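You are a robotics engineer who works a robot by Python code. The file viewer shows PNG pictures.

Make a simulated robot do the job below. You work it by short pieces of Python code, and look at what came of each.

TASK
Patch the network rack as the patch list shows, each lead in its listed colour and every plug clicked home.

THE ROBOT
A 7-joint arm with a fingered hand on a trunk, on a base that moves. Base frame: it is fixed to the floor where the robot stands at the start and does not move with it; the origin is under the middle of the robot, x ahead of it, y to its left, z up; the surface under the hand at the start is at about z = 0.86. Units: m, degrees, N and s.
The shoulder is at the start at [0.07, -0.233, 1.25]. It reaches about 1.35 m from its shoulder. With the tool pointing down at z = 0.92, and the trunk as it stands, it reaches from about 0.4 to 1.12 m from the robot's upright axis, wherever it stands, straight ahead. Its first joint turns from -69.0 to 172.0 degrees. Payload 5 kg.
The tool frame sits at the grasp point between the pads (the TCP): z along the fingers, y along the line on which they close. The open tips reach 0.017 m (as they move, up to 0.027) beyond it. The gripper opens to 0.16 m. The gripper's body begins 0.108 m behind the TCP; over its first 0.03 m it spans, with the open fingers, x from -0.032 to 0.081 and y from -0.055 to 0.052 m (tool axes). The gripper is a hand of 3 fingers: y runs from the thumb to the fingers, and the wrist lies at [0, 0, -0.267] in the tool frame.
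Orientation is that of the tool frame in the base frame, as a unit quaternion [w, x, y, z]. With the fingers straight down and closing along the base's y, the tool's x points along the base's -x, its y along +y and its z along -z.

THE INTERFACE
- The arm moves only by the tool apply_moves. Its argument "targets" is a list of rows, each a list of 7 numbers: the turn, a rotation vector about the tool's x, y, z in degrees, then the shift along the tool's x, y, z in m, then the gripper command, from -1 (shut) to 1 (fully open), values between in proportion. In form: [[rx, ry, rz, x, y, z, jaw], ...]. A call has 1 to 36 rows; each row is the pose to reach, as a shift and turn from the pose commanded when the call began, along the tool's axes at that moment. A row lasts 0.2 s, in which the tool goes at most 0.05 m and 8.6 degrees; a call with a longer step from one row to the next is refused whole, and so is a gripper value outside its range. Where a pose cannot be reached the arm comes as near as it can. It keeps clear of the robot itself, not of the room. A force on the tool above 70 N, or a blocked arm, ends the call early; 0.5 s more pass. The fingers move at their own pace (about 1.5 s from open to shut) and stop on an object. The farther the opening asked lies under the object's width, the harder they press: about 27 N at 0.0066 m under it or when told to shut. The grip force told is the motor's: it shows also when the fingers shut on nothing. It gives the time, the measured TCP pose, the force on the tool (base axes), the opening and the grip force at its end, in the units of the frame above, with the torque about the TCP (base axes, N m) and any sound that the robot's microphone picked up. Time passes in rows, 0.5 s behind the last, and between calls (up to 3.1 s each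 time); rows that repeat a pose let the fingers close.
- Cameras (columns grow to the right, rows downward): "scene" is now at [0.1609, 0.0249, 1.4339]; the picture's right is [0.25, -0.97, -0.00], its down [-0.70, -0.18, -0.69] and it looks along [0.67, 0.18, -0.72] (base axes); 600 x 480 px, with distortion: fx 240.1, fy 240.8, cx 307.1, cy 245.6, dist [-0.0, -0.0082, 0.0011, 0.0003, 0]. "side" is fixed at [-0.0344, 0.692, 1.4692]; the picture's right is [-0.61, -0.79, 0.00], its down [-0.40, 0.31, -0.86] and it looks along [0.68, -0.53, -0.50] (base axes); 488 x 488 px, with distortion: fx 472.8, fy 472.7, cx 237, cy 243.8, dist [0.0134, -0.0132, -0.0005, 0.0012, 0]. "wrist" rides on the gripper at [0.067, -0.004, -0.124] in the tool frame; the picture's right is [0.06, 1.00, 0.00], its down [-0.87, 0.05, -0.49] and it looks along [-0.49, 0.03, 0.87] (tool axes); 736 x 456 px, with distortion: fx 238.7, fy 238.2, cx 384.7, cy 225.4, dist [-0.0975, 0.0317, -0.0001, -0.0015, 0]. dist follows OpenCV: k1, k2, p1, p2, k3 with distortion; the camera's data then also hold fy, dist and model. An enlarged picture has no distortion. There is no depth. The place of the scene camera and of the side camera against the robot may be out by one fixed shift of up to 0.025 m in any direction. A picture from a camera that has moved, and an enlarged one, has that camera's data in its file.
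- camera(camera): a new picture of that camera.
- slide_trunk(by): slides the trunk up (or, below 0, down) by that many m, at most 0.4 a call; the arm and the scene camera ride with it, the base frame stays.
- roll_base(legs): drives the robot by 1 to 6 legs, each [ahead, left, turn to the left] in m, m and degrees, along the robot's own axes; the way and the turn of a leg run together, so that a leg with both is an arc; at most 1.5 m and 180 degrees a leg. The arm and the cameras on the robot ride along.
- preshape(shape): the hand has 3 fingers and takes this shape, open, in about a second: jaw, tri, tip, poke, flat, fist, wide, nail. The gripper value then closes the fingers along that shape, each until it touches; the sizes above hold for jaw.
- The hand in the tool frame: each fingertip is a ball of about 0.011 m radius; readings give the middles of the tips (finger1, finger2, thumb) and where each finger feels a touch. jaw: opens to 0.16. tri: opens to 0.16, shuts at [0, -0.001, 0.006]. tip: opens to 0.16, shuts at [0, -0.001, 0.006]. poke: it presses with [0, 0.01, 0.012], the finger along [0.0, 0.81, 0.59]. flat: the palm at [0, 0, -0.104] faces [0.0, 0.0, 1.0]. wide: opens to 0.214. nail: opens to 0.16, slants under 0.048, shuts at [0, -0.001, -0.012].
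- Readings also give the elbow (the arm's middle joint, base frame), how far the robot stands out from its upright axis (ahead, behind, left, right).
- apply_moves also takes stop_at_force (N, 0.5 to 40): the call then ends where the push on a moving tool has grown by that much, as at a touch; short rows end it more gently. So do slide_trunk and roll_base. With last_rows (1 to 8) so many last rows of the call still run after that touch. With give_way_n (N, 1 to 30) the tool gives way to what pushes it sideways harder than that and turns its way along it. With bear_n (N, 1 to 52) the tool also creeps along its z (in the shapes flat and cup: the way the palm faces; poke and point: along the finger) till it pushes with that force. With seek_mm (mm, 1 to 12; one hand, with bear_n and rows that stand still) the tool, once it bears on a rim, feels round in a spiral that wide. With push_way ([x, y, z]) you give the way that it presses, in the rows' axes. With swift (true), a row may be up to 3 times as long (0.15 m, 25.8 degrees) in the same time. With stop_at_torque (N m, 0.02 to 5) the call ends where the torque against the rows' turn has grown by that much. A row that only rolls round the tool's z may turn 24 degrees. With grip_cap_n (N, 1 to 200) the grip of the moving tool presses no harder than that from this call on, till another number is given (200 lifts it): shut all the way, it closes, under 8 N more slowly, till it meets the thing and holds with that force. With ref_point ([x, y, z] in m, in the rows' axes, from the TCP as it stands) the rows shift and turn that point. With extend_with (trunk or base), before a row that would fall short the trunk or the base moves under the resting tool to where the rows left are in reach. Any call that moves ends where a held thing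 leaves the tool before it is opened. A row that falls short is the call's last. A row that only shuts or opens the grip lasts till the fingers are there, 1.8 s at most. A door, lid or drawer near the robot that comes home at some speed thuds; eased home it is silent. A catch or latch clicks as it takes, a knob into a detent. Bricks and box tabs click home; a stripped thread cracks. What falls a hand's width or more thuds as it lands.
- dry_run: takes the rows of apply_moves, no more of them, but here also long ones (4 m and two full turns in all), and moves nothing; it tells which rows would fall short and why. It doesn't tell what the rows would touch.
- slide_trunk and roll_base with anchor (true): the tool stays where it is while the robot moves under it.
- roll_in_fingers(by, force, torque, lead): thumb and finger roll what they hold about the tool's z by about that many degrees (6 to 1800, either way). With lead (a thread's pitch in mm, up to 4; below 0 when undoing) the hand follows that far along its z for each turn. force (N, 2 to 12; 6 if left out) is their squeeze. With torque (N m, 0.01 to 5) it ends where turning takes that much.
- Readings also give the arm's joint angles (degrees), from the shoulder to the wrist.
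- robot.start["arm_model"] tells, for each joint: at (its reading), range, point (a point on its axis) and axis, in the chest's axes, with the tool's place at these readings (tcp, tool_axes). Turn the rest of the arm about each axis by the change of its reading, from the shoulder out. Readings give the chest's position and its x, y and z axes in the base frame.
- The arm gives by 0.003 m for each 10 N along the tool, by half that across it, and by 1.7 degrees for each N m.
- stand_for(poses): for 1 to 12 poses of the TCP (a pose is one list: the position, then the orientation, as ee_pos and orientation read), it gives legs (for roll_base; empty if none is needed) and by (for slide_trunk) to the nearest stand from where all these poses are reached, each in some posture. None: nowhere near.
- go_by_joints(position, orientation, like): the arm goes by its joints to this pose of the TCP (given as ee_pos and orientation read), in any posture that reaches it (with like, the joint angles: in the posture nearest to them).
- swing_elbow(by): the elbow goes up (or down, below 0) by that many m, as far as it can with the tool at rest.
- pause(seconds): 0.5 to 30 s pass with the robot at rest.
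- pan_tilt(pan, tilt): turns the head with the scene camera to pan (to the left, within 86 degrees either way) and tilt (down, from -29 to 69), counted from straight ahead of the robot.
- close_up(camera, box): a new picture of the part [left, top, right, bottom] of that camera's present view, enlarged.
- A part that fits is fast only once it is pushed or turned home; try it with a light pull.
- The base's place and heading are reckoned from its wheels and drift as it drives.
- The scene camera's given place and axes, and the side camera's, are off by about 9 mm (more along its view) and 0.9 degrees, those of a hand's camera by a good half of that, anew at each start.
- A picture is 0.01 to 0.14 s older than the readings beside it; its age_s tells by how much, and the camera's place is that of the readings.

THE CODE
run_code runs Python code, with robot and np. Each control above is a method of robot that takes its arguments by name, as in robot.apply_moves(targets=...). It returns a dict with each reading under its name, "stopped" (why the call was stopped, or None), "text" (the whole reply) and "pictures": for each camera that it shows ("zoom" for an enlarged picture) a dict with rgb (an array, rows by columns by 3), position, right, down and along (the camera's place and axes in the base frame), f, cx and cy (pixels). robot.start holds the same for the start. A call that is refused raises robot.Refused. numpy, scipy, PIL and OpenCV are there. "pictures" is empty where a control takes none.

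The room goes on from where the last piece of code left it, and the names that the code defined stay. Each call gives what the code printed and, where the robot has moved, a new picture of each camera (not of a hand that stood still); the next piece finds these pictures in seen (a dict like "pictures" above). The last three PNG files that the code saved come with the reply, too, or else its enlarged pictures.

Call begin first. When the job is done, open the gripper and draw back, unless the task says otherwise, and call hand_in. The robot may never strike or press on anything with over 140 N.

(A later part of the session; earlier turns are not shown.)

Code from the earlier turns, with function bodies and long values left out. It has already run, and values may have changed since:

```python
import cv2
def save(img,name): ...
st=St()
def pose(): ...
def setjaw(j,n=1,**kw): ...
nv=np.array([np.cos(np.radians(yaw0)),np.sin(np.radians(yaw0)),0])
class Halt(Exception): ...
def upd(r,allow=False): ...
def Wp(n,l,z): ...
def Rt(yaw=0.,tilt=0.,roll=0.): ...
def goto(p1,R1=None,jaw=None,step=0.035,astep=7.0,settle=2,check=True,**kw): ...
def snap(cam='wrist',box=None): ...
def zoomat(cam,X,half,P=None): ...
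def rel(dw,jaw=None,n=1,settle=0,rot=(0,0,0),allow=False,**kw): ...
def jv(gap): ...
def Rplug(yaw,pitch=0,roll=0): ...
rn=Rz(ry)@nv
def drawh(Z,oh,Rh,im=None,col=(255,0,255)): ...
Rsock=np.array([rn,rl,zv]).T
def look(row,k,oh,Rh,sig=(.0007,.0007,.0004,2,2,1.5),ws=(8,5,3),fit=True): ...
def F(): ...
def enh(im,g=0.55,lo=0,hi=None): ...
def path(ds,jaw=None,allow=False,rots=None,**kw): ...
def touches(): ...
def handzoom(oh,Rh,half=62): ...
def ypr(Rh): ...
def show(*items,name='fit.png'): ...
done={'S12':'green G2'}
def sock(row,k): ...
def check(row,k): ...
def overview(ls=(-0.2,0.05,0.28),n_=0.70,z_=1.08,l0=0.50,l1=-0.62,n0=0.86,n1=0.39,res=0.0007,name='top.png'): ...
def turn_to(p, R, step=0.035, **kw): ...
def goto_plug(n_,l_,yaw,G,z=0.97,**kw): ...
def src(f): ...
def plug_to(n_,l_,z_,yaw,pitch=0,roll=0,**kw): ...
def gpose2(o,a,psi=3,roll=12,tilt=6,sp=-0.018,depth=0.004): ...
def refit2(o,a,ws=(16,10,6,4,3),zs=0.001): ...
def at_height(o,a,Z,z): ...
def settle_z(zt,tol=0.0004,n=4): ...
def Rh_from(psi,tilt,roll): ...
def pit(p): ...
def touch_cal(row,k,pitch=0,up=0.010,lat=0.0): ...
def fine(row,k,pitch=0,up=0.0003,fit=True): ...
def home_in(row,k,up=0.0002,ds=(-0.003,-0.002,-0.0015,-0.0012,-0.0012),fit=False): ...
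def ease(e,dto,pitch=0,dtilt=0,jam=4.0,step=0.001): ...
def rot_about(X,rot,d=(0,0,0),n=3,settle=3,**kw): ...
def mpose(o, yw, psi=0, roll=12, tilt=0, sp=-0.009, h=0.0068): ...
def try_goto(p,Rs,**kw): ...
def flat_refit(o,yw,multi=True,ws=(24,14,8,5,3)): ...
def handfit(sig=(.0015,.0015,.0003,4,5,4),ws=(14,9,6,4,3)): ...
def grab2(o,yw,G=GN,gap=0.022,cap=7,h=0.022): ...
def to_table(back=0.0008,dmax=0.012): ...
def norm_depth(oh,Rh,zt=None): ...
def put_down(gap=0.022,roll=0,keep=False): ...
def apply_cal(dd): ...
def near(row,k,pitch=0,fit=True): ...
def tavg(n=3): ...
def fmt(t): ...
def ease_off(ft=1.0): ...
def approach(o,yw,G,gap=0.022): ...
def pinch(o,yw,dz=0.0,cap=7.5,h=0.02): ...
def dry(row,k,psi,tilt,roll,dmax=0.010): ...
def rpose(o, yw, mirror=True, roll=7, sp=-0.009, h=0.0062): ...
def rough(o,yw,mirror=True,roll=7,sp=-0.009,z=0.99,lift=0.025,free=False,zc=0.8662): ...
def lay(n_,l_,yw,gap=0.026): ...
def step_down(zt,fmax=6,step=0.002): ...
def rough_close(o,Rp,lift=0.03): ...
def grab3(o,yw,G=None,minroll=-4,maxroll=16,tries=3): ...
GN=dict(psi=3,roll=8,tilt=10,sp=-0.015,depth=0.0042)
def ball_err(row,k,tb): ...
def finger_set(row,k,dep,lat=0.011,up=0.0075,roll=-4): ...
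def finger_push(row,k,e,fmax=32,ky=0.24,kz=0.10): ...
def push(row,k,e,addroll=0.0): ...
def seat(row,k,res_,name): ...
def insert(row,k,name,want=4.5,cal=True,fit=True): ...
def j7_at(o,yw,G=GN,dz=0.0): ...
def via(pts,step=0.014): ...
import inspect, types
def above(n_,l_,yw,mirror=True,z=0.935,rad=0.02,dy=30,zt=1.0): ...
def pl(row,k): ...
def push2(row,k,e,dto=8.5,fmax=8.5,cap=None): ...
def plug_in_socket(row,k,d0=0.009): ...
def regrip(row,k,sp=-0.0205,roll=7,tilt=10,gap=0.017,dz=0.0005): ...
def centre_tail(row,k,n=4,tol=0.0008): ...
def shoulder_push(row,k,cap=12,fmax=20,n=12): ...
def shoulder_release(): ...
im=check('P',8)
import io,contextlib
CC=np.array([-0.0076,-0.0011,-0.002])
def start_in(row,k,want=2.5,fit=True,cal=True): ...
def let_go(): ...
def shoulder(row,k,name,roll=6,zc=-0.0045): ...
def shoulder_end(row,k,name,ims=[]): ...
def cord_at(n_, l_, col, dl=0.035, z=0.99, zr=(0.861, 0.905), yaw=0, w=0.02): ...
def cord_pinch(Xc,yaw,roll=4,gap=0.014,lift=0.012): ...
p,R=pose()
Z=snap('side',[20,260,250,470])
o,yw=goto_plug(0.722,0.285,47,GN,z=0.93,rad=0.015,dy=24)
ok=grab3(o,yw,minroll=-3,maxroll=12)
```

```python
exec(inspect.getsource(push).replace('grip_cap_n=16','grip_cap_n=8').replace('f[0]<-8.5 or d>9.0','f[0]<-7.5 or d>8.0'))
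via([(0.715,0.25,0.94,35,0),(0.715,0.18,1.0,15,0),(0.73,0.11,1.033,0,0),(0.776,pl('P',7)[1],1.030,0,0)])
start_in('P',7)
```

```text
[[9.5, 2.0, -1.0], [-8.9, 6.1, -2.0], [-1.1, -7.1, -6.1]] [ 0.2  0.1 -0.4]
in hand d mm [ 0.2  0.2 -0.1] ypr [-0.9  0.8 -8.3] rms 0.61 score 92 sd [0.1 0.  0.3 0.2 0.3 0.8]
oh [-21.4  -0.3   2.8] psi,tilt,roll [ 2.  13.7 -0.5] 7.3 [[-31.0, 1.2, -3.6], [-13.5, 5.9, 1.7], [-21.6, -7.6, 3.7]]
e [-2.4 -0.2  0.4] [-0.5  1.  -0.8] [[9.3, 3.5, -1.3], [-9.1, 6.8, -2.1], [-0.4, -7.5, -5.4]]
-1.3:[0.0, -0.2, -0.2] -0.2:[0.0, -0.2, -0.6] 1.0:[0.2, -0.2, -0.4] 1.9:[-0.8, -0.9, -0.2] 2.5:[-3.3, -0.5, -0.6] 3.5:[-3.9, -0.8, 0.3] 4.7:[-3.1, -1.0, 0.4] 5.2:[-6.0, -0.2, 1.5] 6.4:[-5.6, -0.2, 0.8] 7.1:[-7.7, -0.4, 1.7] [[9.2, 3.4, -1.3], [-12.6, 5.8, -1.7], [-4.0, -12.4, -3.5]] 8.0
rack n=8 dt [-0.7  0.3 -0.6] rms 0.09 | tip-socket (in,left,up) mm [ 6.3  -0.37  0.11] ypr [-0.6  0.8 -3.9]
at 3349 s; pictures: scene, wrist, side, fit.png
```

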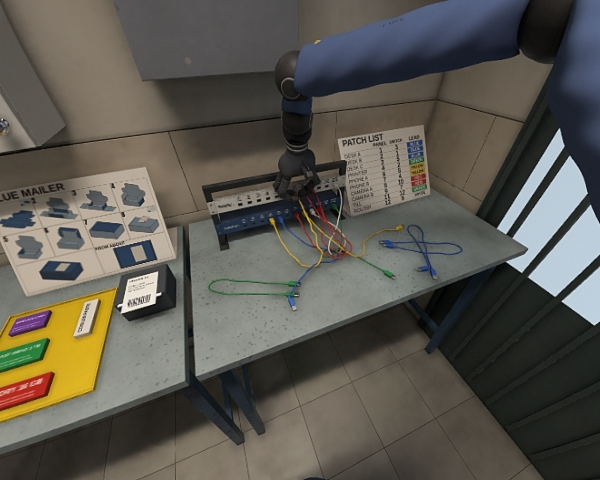

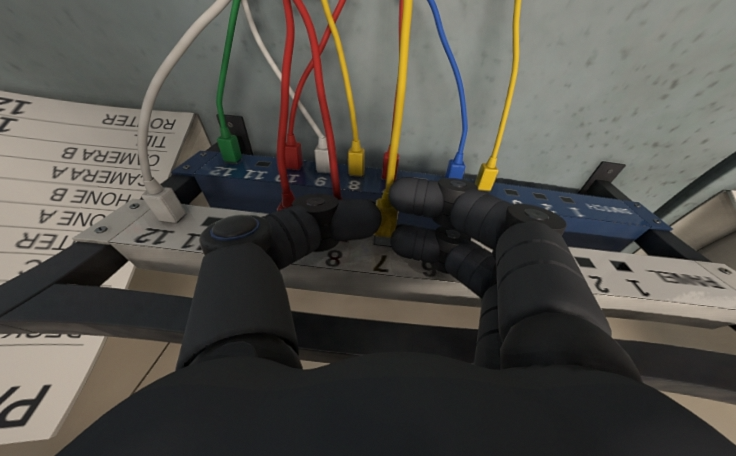

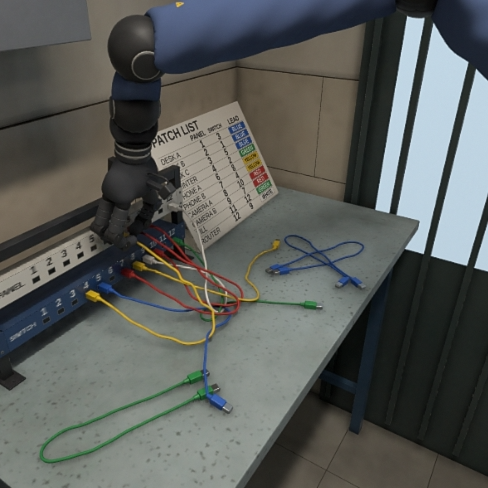

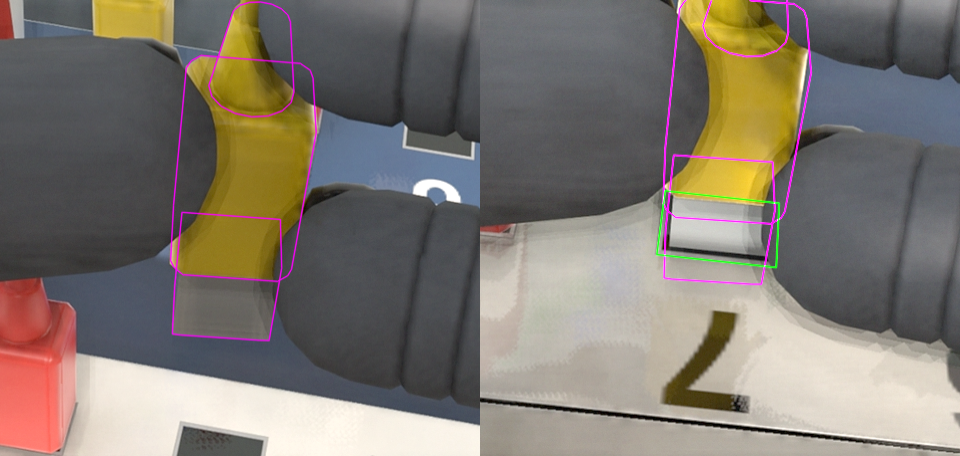

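```python
p,R=pose()
rot_about(p+R@(st.oh-0.012*st.Rh[:,0]),-rn*3.5,Rsock@[-0.0006,0,0],n=3,settle=3,grip_cap_n=10);upd(robot.pause(seconds=0.6));print(F(),fmt(touches()))
st.oh,st.Rh,e,a,im=look('P',7,st.oh-st.Rh[:,0]*0.0017,st.Rh,sig=(.001,.0007,.0002,2,2,3),ws=(8,5,3),fit=True);show(enh(im[:,:736],0.7));print(ypr(st.Rh),st.oh*1000)
```

```text
[-1.1  0.6  0.1] [None, [-11.7, 6.9, -1.1], [-7.0, -7.1, -1.3]]
rack n=7 dt [-0.7 -0.2 -0.9] rms 0.10 | in hand d mm [-0.3  0.2 -0. ] ypr [0.9 0.7 1. ] rms 0.21 score 22 sd [0.7 0.1 0.2 0.6 1.5 2.2]
Traceback (most recent call last):
  File "code232", line 3, in <module>
    st.oh,st.Rh,e,a,im=look('P',7,st.oh-st.Rh[:,0]*0.0017,st.Rh,sig=(.001,.0007,.0002,2,2,3),ws=(8,5,3),fit=True);show(enh(im[:,:736],0.7));print(ypr(st.Rh),st.oh*1000)
                       ~~~~^^^^^^^^^^^^^^^^^^^^^^^^^^^^^^^^^^^^^^^^^^^^^^^^^^^^^^^^^^^^^^^^^^^^^^^^^^^^^^^^^^^^^^
  File "code30", line 15, in look
    if fit: oh,Rh=fit_hand(Z,oh,Rh,sig,ws)
                  ~~~~~~~~^^^^^^^^^^^^^^^^
  File "code73", line 13, in fit_hand
    show(drawh(Z,o2,R2,enh(Z['rgb'],0.7)));raise Halt('poor in-hand fit %.0f'%st.sc)
                                           ^^^^^^^^^^^^^^^^^^^^^^^^^^^^^^^^^^^^^^^^^
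Halt: poor in-hand fit 22
at 3351 s; pictures: scene, wrist, side, fit.png
```

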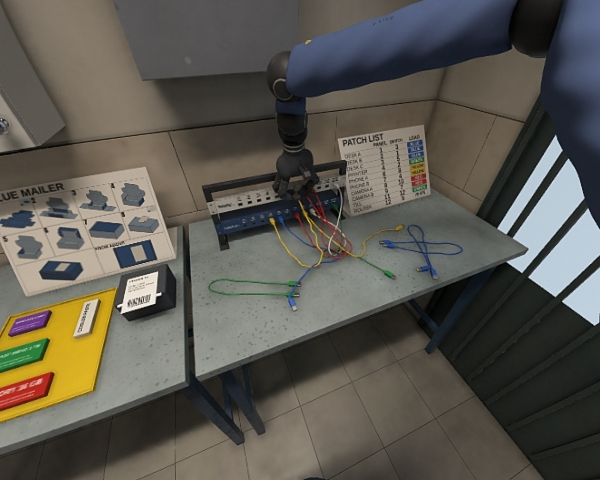

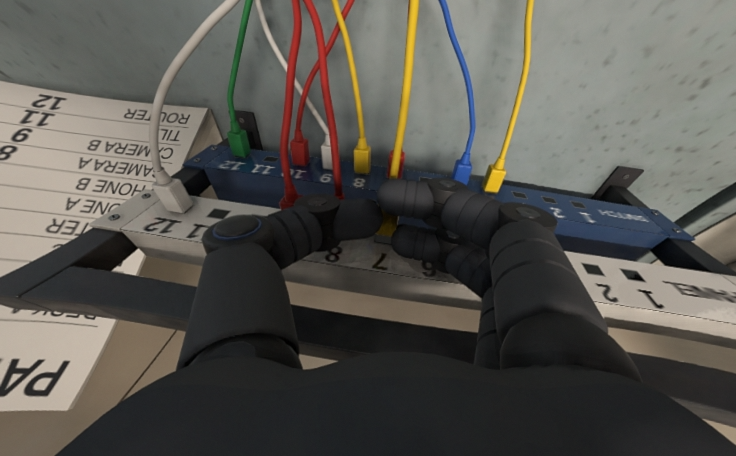

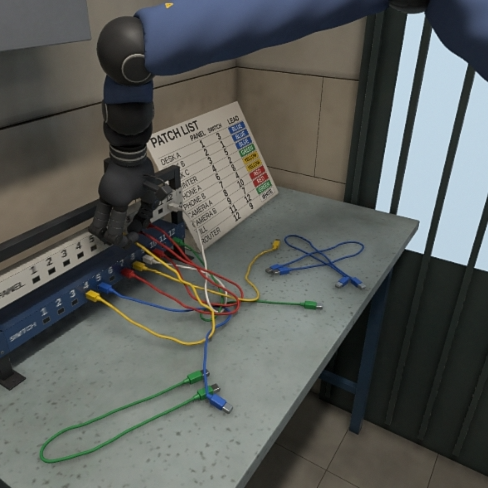

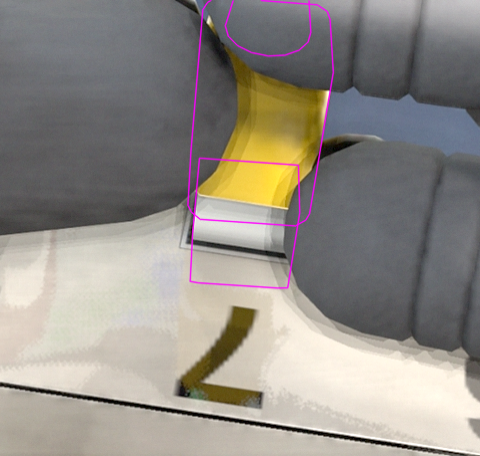

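```python
ims=[];f=F()
for i in range(4):
    r=rel(Rsock@[0.001,np.clip(f[1]*0.00012,-.0003,.0003),np.clip(f[2]*0.00015,-.0003,.0003)],n=2,settle=2,**(dict(grip_cap_n=7) if i==0 else {}));f=F();t=touches();print(f,fmt(t))
    if i in(1,3) or f[0]<-6.5: ims.append(enh(zoomat('wrist',sock('P',7)-rn*0.010,62)['rgb'],0.7))
    if f[0]<-6.5 or t[1] is None or t[2] is None: break
show(*ims)
```

```text
[-1.5  0.1  0.8] [None, [-9.3, 7.5, -1.1], [-6.8, -7.8, -1.2]]
[-2.9 -0.8  0.4] [[14.9, 1.9, -2.6], [-9.4, 6.5, -2.3], [-6.5, -8.5, -2.6]]
[-3.7  0.3  0. ] [None, [-9.3, 7.1, -2.8], [-6.7, -8.1, -2.6]]
[-3.1  0.7  0.5] [None, [-9.2, 6.8, -1.6], [-7.0, -7.5, -1.5]]
at 3355 s; pictures: scene, wrist, side, fit.png
```

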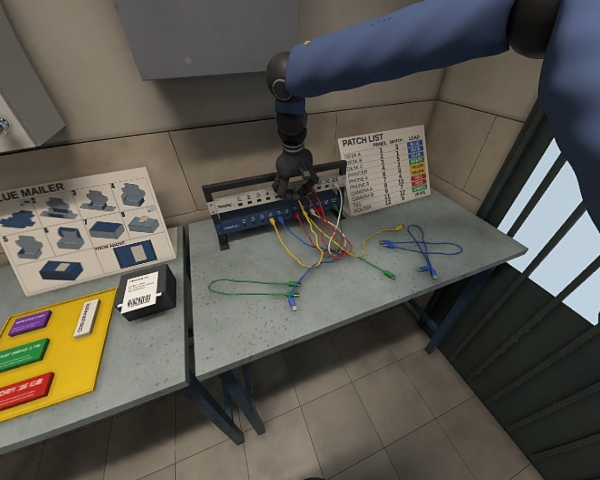

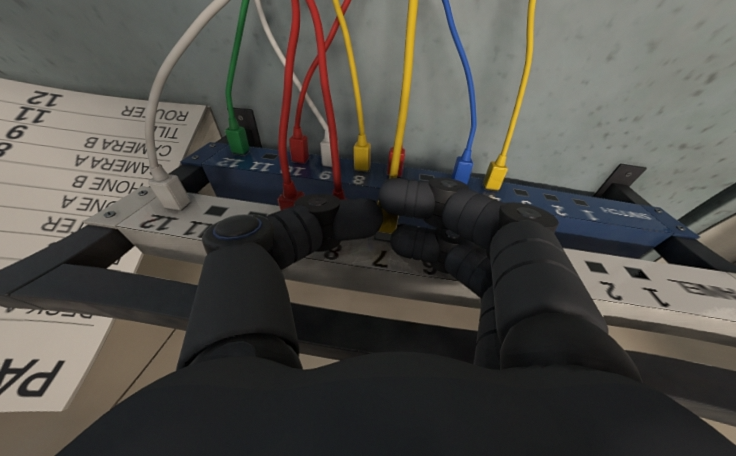

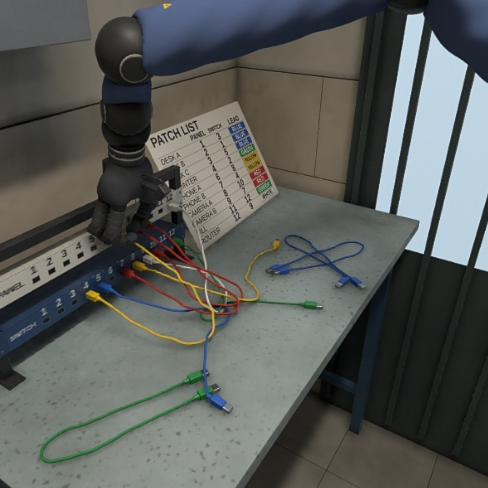

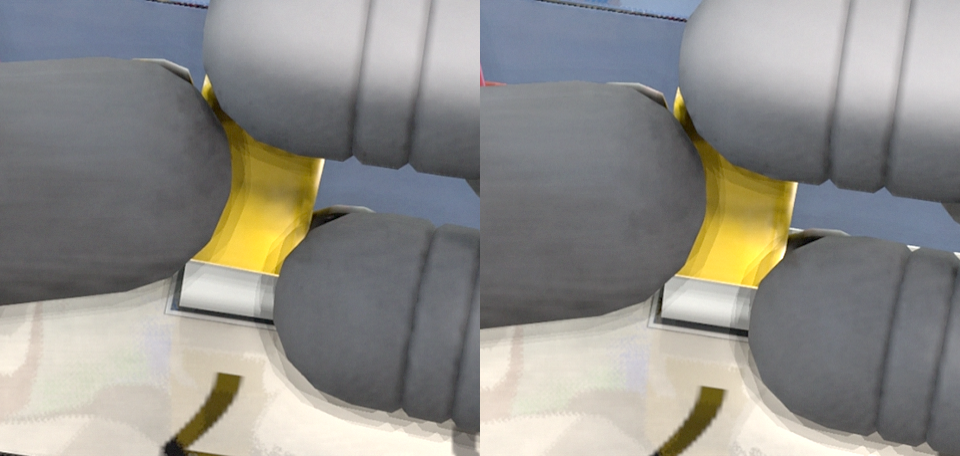

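```python
rel(Rsock@[-0.0006,0,0],n=1,settle=1);setjaw(jv(0.012),n=2,grip_cap_n=5);upd(robot.pause(seconds=0.8));print(F(),fmt(touches()))
ima=enh(zoomat('wrist',sock('P',7)-rn*0.012,62)['rgb'],0.7)
setjaw(jv(0.017),n=2);upd(robot.pause(seconds=0.5));print(F(),fmt(touches()))
path([Rsock@[-0.002*i,0,0.0008*i] for i in(1,2,3,4,5,6,7,7,7)]);upd(robot.pause(seconds=0.6));print(F(),fmt(touches()))
oh_,Rh_,dep,im=plug_in_socket('P',7);print(st.tail*1000);show(ima,im)
```

```text
[-0.1 -0.1 -0.2] [None, None, None]
[-0.3  0.2  0.1] [None, None, None]
[-0.4 -0.1  0.1] [None, None, None]
rack n=7 dt [-0.8 -0.4  1. ] rms 0.08 | depth 4.6 [-0.   0.1] [0.1 1.1 0. ] rms 0.69 sc 175
[-32.3802  -0.1066  -0.5428]
at 3362 s; pictures: scene, wrist, side, fit.png
```

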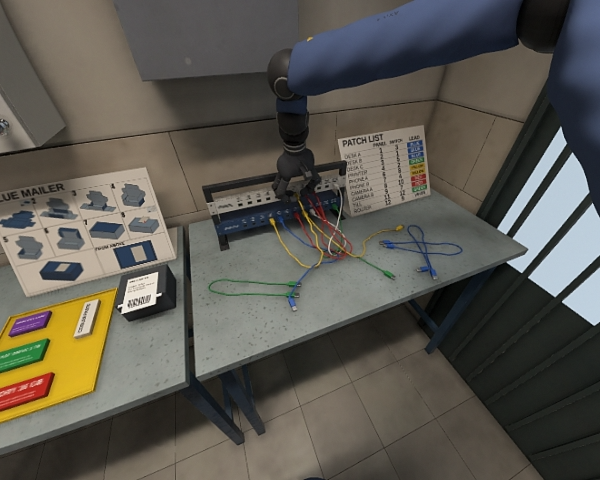

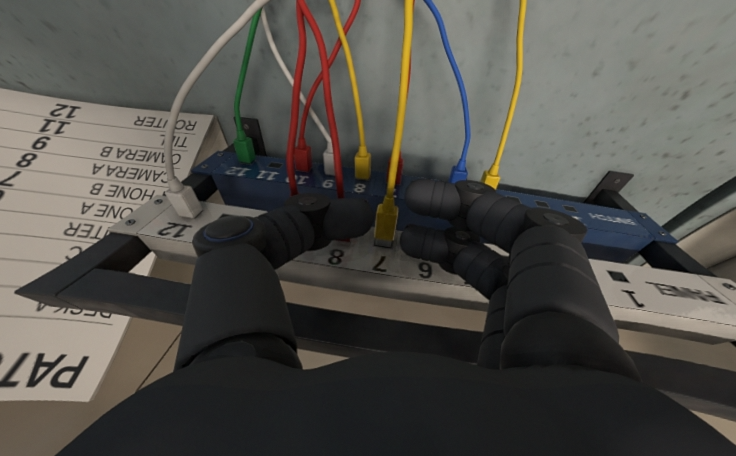

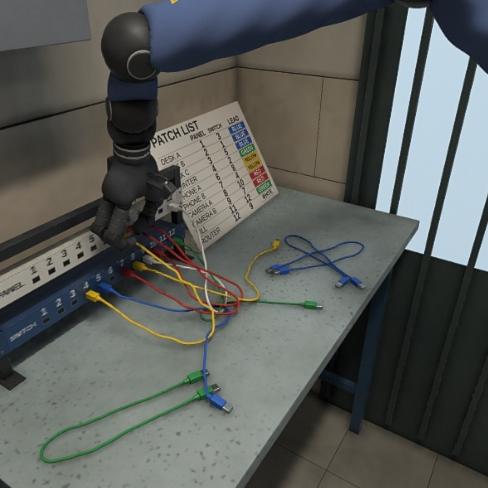

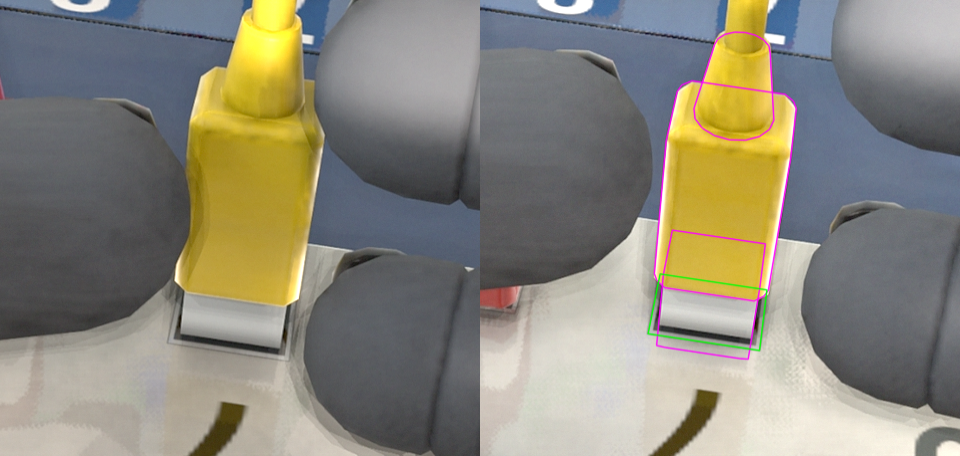

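```python
shoulder('P',7,'yellow Y1',zc=-0.0036)
```

```text
tail [-32.4  -0.1  -0.5] dep 4.6
want [-32.7   0.7  -3.6] at [-32.8   1.5  -4.4] [ 0.1 -0.2 -0.1] [None, None, None]
closed [-1.5  0.1  0.6] [None, [-12.5, 4.7, -6.0], [-7.6, -5.7, -1.9]]
  tail [-31.6   2.3  -2.9] c [-33.    1.8  -4.2] [-1.5  0.1  0.6] [None, [-12.5, 4.7, -6.0], [-7.6, -5.7, -1.9]]
STOPPED: stopped in row 6: the held thing left the tool; the commanded pose is now the measured one
Traceback (most recent call last):
  File "code235", line 1, in <module>
    shoulder('P',7,'yellow Y1',zc=-0.0036)
    ~~~~~~~~^^^^^^^^^^^^^^^^^^^^^^^^^^^^^^
  File "code217", line 39, in shoulder
    rel(Rsock@d,n=3,settle=3);upd(robot.pause(seconds=0.5))
    ~~~^^^^^^^^^^^^^^^^^^^^^^
  File "code20", line 5, in rel
    return upd(robot.apply_moves(targets=[[*map(float,rv*f),*map(float,d*f),float(jaw)] for f in fr],**kw),allow=allow or 'stop_at_force' in kw)
  File "code11", line 9, in upd
    if not (allow or st.allow): raise Halt(r['stopped'])
                                ^^^^^^^^^^^^^^^^^^^^^^^^
Halt: stopped in row 6: the held thing left the tool; the commanded pose is now the measured one
at 3377 s; pictures: scene, wrist, side, fit.png
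```

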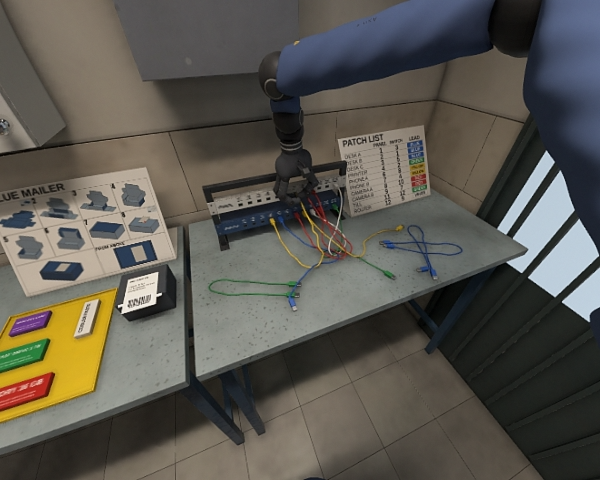

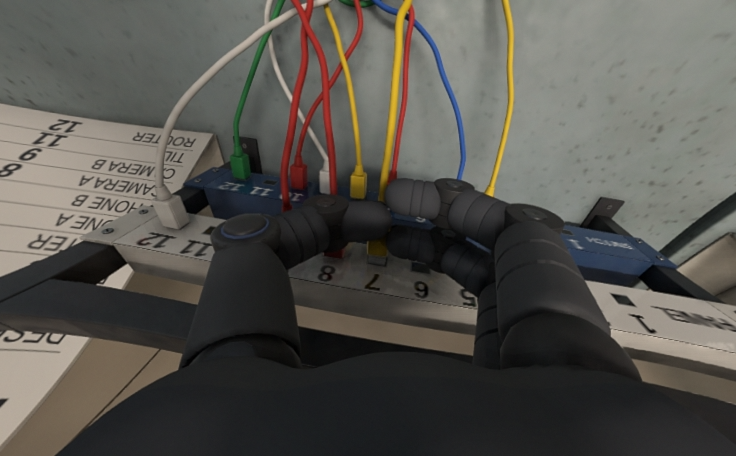

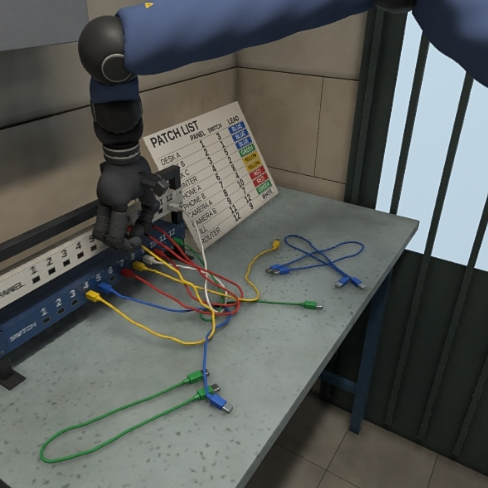

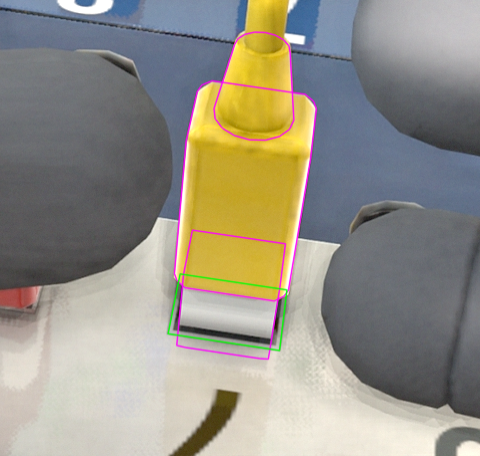

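```python
setjaw(jv(0.016),n=2,grip_cap_n=5);upd(robot.pause(seconds=0.8));print(F(),fmt(touches()))
path([Rsock@[-0.001*i,0,0.0015*i] for i in(1,2,3,4,5,5)]);upd(robot.pause(seconds=0.6))
oh_,Rh_,dep,im=plug_in_socket('P',7);print(st.tail*1000);show(im)
```

```text
[0.2 0.3 0.1] [None, None, None]
rack n=8 dt [-1.  -0.2 -2. ] rms 0.10 | depth 4.5 [-0.2 -0.2] [2.7 2.8 0.6] rms 0.64 sc 164
[-32.4157  -1.6894  -1.7424]
at 3381 s; pictures: scene, wrist, side, fit.png
```

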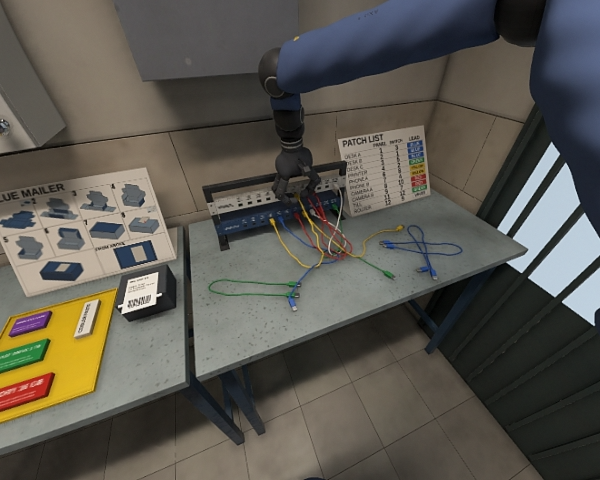

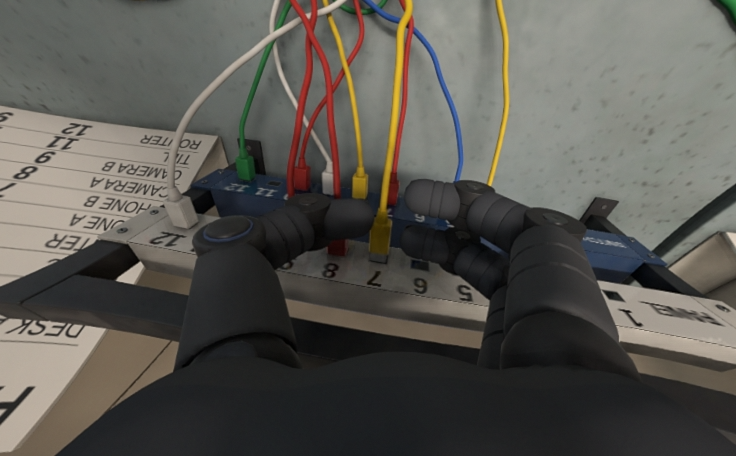

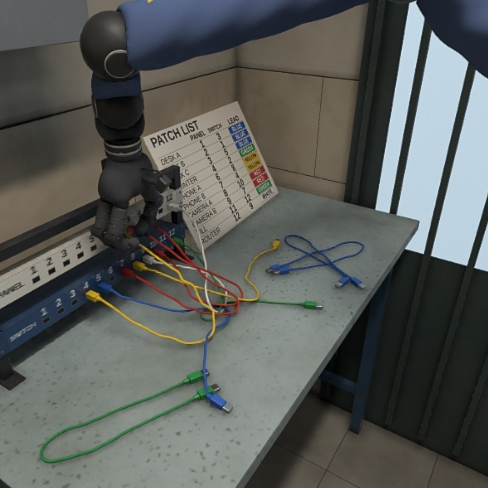

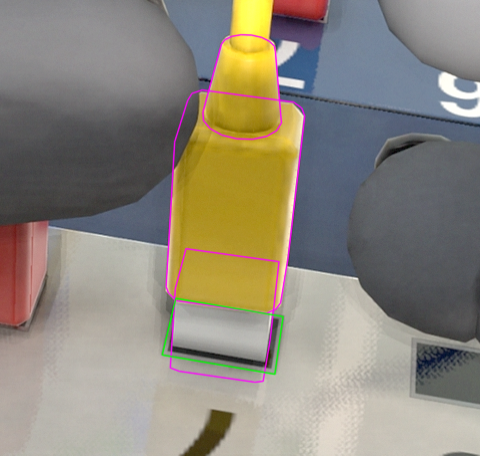

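```python
def shoulder(row,k,name,roll=6,zc=-0.0068,dx=0.001,zf=-0.0036):
    with contextlib.redirect_stdout(io.StringIO()): oh_,Rh_,dep,im0=plug_in_socket(row,k)
    tl=st.tail.copy();print('tail',(tl*1000).round(1),'dep %.1f'%(dep*1000));show(im0)
    if not(-0.034<tl[0]<-0.0255): raise Halt('odd depth')
    X=np.array([tl[0]+dx,tl[1]+0.0005,zc]);R=Rsock@Rplug(0).T@Rt(4,6,roll)
    goto(sock(row,k)+Rsock@(X+[-0.007,0,0.016])-R@CC,R,jaw=jv(0.0155),step=0.008,astep=4,settle=3,stop_at_force=4,grip_cap_n=5);upd(robot.pause(seconds=0.6))
    for off in([-0.005,0,0.009],[-0.003,0,0.003],[0,0,0],[0,0,0],[0,0,0]):
        e=ball_err(row,k,CC);d=X+off-e
        if not any(off) and abs(d).max()<0.0009: break
        rel(Rsock@d*0.85,n=4,settle=3,stop_at_force=4);upd(robot.pause(seconds=0.5));f=F()
        if np.linalg.norm(f)>3.5: break
    e=ball_err(row,k,CC);print('want',(X*1000).round(1),'at',(e*1000).round(1),F(),fmt(touches()))
    if abs(e-X).max()>0.0022: raise Halt('not in place')
    setjaw(-1,n=1,grip_cap_n=6);upd(robot.pause(seconds=1.5));t=touches();print('closed',F(),fmt(t))
    if t[1] is None or t[2] is None or t[2][2]>-0.004: show(im0,enh(zoomat('wrist',sock(row,k)-rn*0.02,62)['rgb'],0.7));raise Halt('thumb too high')
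    return shoulder_mid(row,k,name,im0,zf)
def shoulder_mid(row,k,name,im0,zf=-0.0036):
    for i in range(4):
        with contextlib.redirect_stdout(io.StringIO()): oh_,Rh_,dep,im1=plug_in_socket(row,k)
        t=st.tail;f=F();e=ball_err(row,k,CC);tt=touches();print('  tail',(t*1000).round(1),'c',(e*1000).round(1),f,fmt(tt))
        d=np.array([0,np.clip(-t[1]*0.7,-.0015,.0015),np.clip((zf-e[2])*0.8,-.0013,.0013)])
        if abs(f[1])>1.8 and f[1]*d[1]<0: d[1]=0
        if (abs(f[2])>1.0 and f[2]*d[2]<0) or (tt[2] is not None and tt[2][2]>-0.005 and d[2]>0): d[2]=0
        if abs(d[1])<0.0007 and abs(d[2])<0.0007: break
        rel(Rsock@d,n=3,settle=3);upd(robot.pause(seconds=0.5))
    show(im0,im1);t=touches()
    if t[1] is None or t[2] is None or t[2][0]>-0.003 or t[2][2]>-0.0035: raise Halt('thumb not on shoulder')
    return shoulder_end(row,k,name,[im0,im1])
def shoulder_end(row,k,name,ims=[]):
    sn=shoulder_push(row,k,cap=9,fmax=22,n=17)
    if not sn: show(*ims,enh(zoomat('wrist',sock(row,k)-rn*0.015,62)['rgb'],0.7));raise Halt('no snap')
    shoulder_release();im=check(row,k);show(*ims,im);done[row+str(k)]=name;print('OK',list(done))
shoulder('P',7,'yellow Y1')
```

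```text
tail [-32.4  -1.7  -1.8] dep 4.5
want [-31.4  -1.2  -6.8] at [-32.4  -0.1  -7.1] [-1.5 -0.1  2.6] [None, None, [-5.1, -32.0, -5.0]]
closed [-1.5  0.   1.4] [None, [-14.4, 3.4, -10.5], [-9.0, -11.2, -9.5]]
  tail [-33.9  -0.8   1.1] c [-32.3  -0.2  -7.6] [-1.5  0.   1.4] [None, [-14.4, 3.4, -10.5], [-9.0, -11.2, -9.5]]
  tail [-32.   -1.4  -2.5] c [-32.6  -0.3  -6.1] [-1.2  0.3 -0.2] [None, [-15.5, 3.2, -10.0], [-8.4, -10.1, -7.0]]
  tail [-31.    0.4  -2.7] c [-32.1   1.3  -5. ] [-2.6 -0.4  0.2] [None, [-13.9, 2.5, -7.1], [-8.4, -9.2, -6.4]]
  tail [-30.7  -0.1  -2.5] c [-32.2   0.6  -4.2] [-1.6  0.   1. ] [None, [-12.9, 2.5, -6.6], [-7.9, -8.6, -4.1]]
  >> heard: snap
[-3.2, -0.9, 1.8] [-8.2, 0.9, 1.2] [-10.0, 0.5, 1.5] [-10.8, -0.2, 3.0] [-17.4, 0.1, 3.5] [-15.8, -1.2, 3.8] [-15.6, -1.5, 3.1] [-12.8, -0.2, 2.3] [-9.9, -0.5, 2.1] [-11.2, -0.2, 1.9] [None, [-12.8, 4.3, -6.5], [-8.5, -8.7, -5.3]] True
rack n=11 dt [ 0.5 -0.9 -0.2] rms 0.12 | depth 12.7 [0.  0.1] [ 0.9  1.2 -0.2] rms 0.94 sc 126
OK ['S12', 'S10', 'S5', 'S9', 'S8', 'P12', 'S7', 'P9', 'S4', 'P8', 'P7']
at 3419 s; pictures: scene, wrist, side, fit.png
```

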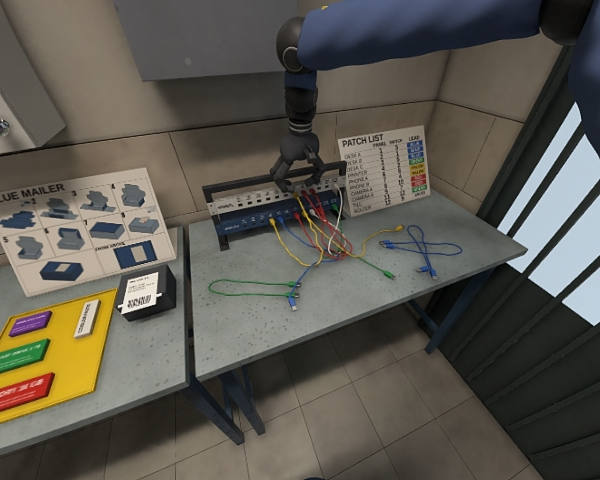

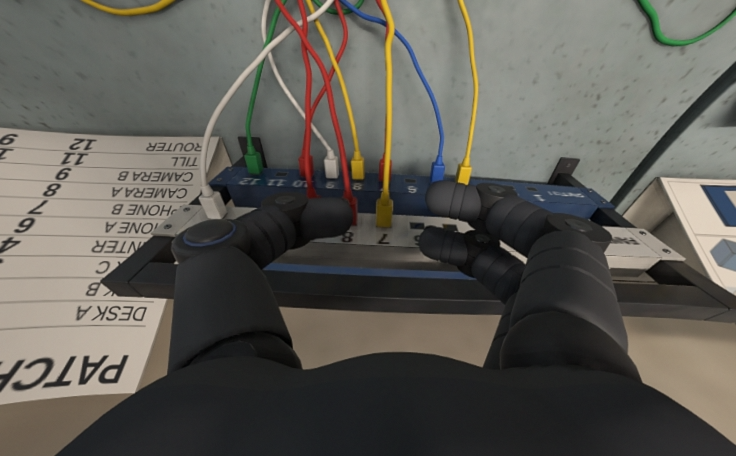

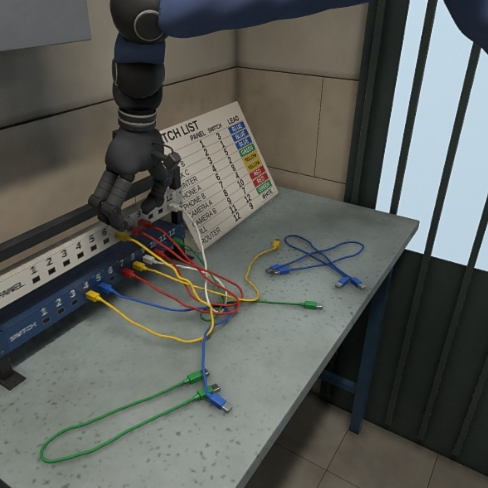

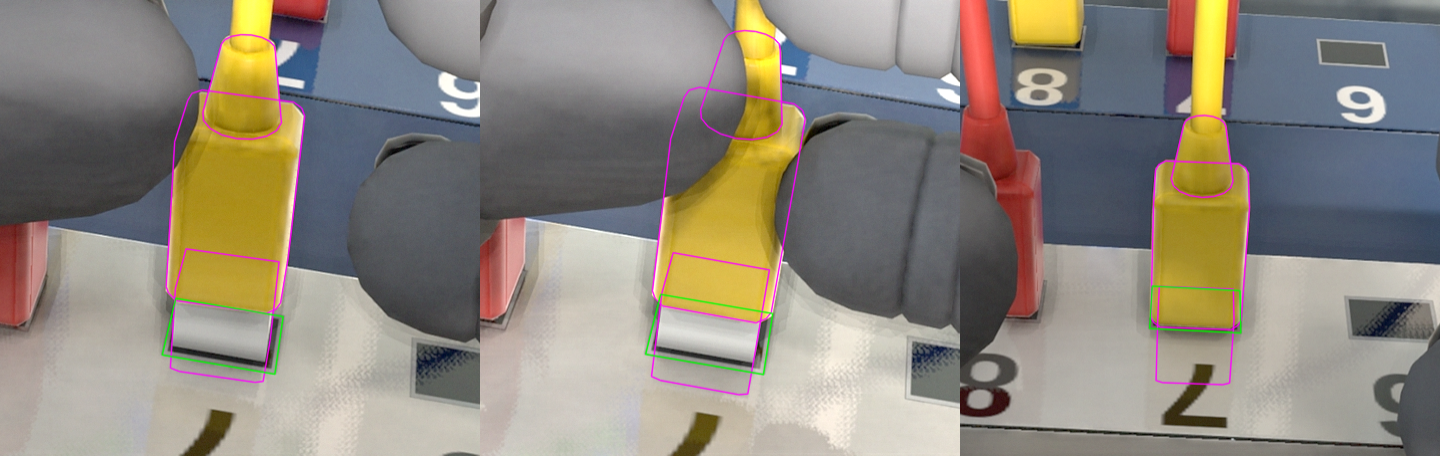

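```python
exec(inspect.getsource(shoulder).replace('dx=0.001,zf=-0.0036','dx=0.0018,zf=-0.0046'))
rel(-nv*0.03+np.array([0,0,0.05]),n=4)
overview(ls=(0.22,0.0,-0.22),n_=0.62,z_=1.1,l0=0.48,l1=-0.42,n0=0.84,n1=0.40,res=0.0006)
```

```text
at 3430 s; pictures: scene, wrist, side, top.png
```

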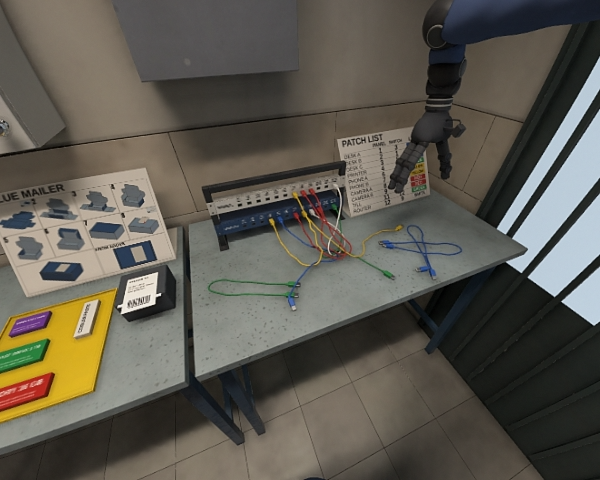

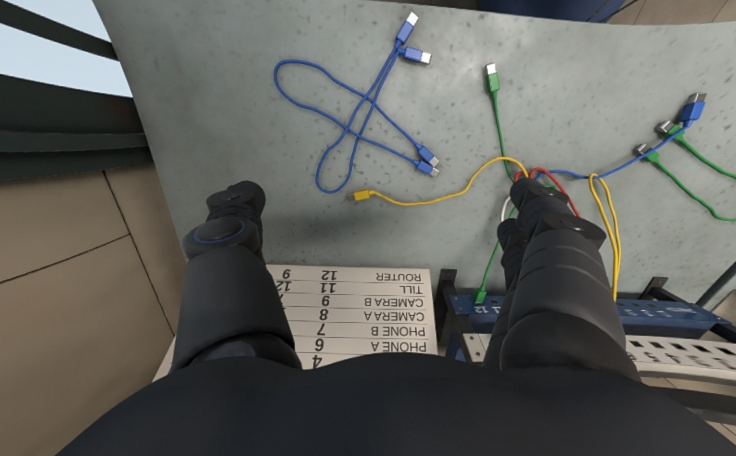

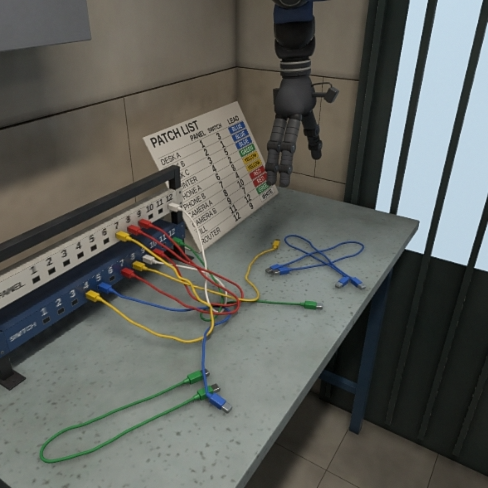

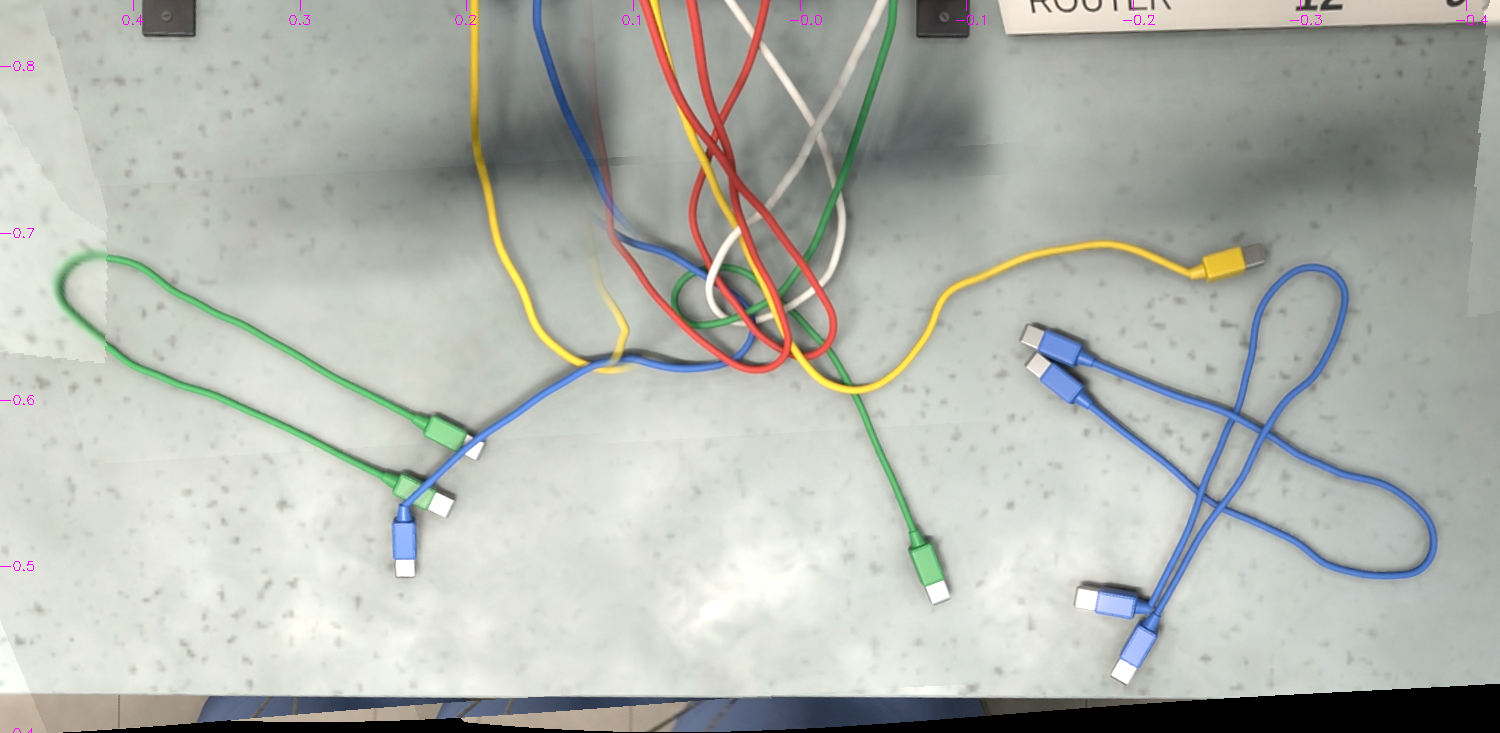

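```python
X=Wp(0.66,0.04,0.875);ims=[]
for (n_,l_,z_,yw_) in ((0.70,0.04,1.03,0),(0.66,0.04,1.02,-80),(0.64,0.05,1.02,70)):
    turn_to(Wp(n_,l_,z_),Rt(yw_,0),jaw=1);upd(robot.pause(seconds=0.9));Z=zoomat('wrist',X,62);ims.append(cv2.resize(enh(Z['rgb'],0.6),None,fx=1.3,fy=1.3,interpolation=cv2.INTER_CUBIC))
show(*ims)
Z=snap('side',[180,270,262,352]);save(cv2.resize(enh(Z['rgb'],0.7),None,fx=1.4,fy=1.4,interpolation=cv2.INTER_CUBIC),'s.png')
```

```text
at 3445 s; pictures: scene, wrist, side, fit.png, s.png
```

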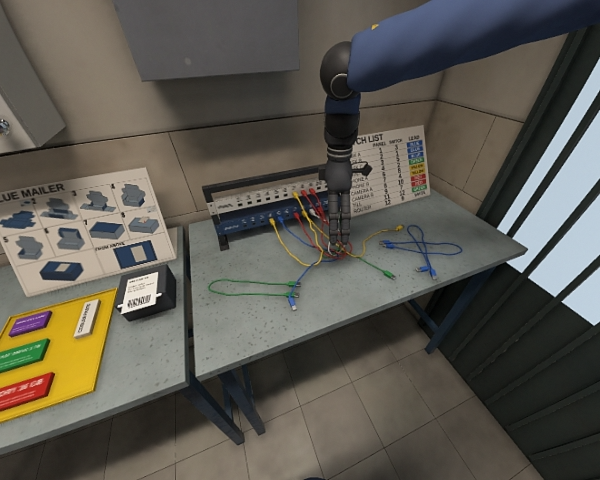

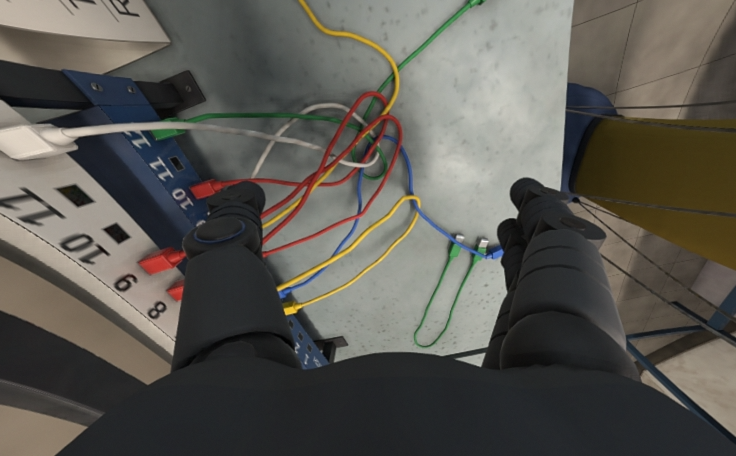

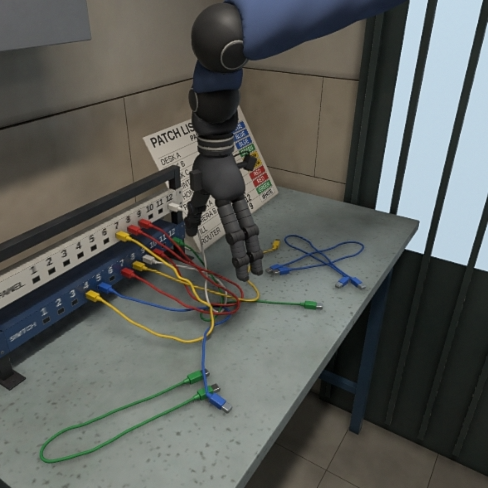

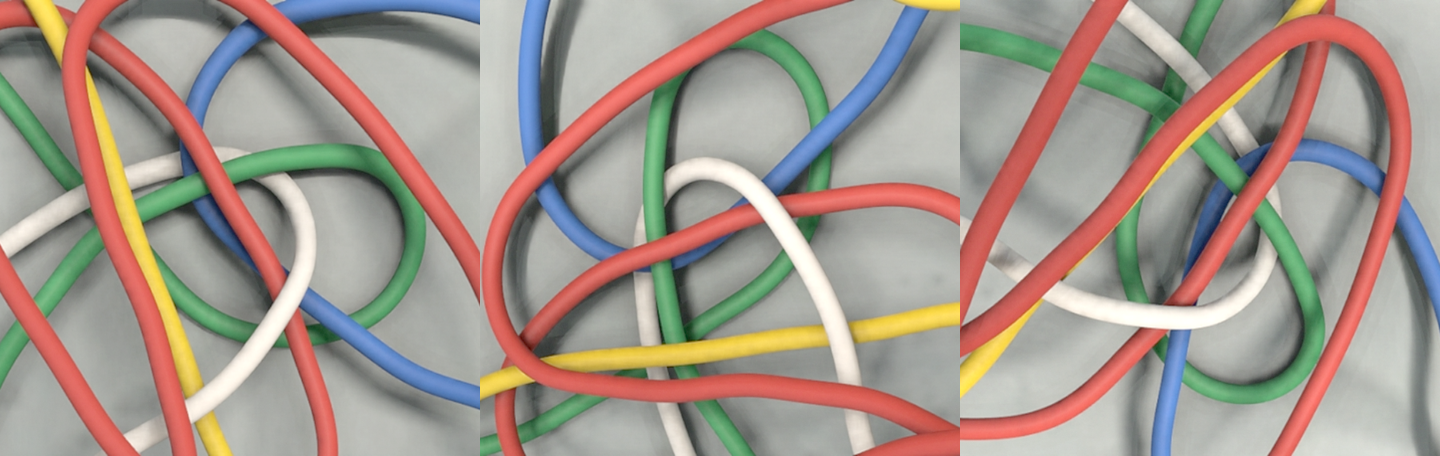

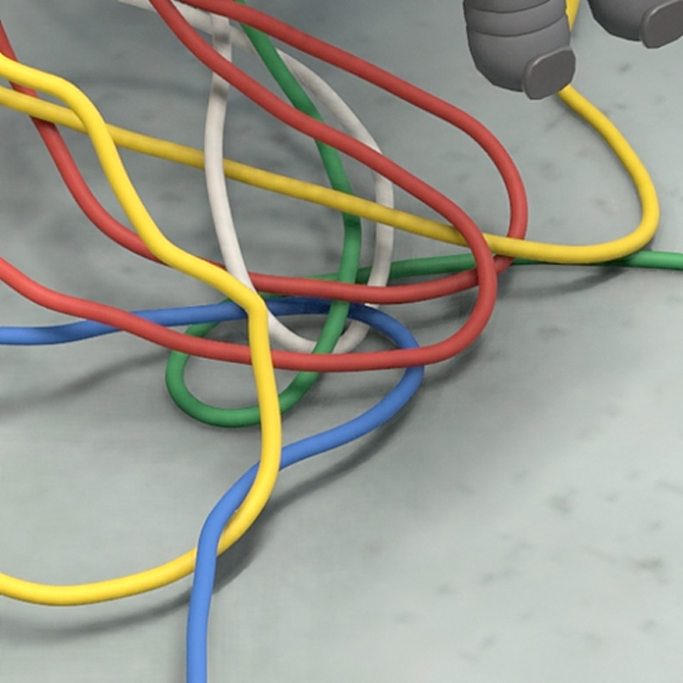

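```python
exec(inspect.getsource(cord_at).replace("yaw=0,w=0.02)","yaw=0,w=0.02,off=0.045,z0=0.87,hy=None)").replace("a*0.045","a*off").replace("Wp(n_,l_,0.87)","Wp(n_,l_,z0)").replace("Rt(yaw,0)","Rt(yaw if hy is None else hy,0)"))
turn_to(Wp(0.70,0.15,1.08),Rt(0,0))
Xc=cord_at(0.745,0.148,'blue',z=1.07,zr=(0.87,0.93),yaw=18,off=0.0,z0=0.895,hy=0,dl=0.04)
```

```text
cord [0.7446 0.1491 0.913 ] 0.92
at 3452 s; pictures: scene, wrist, side, fit.png
```

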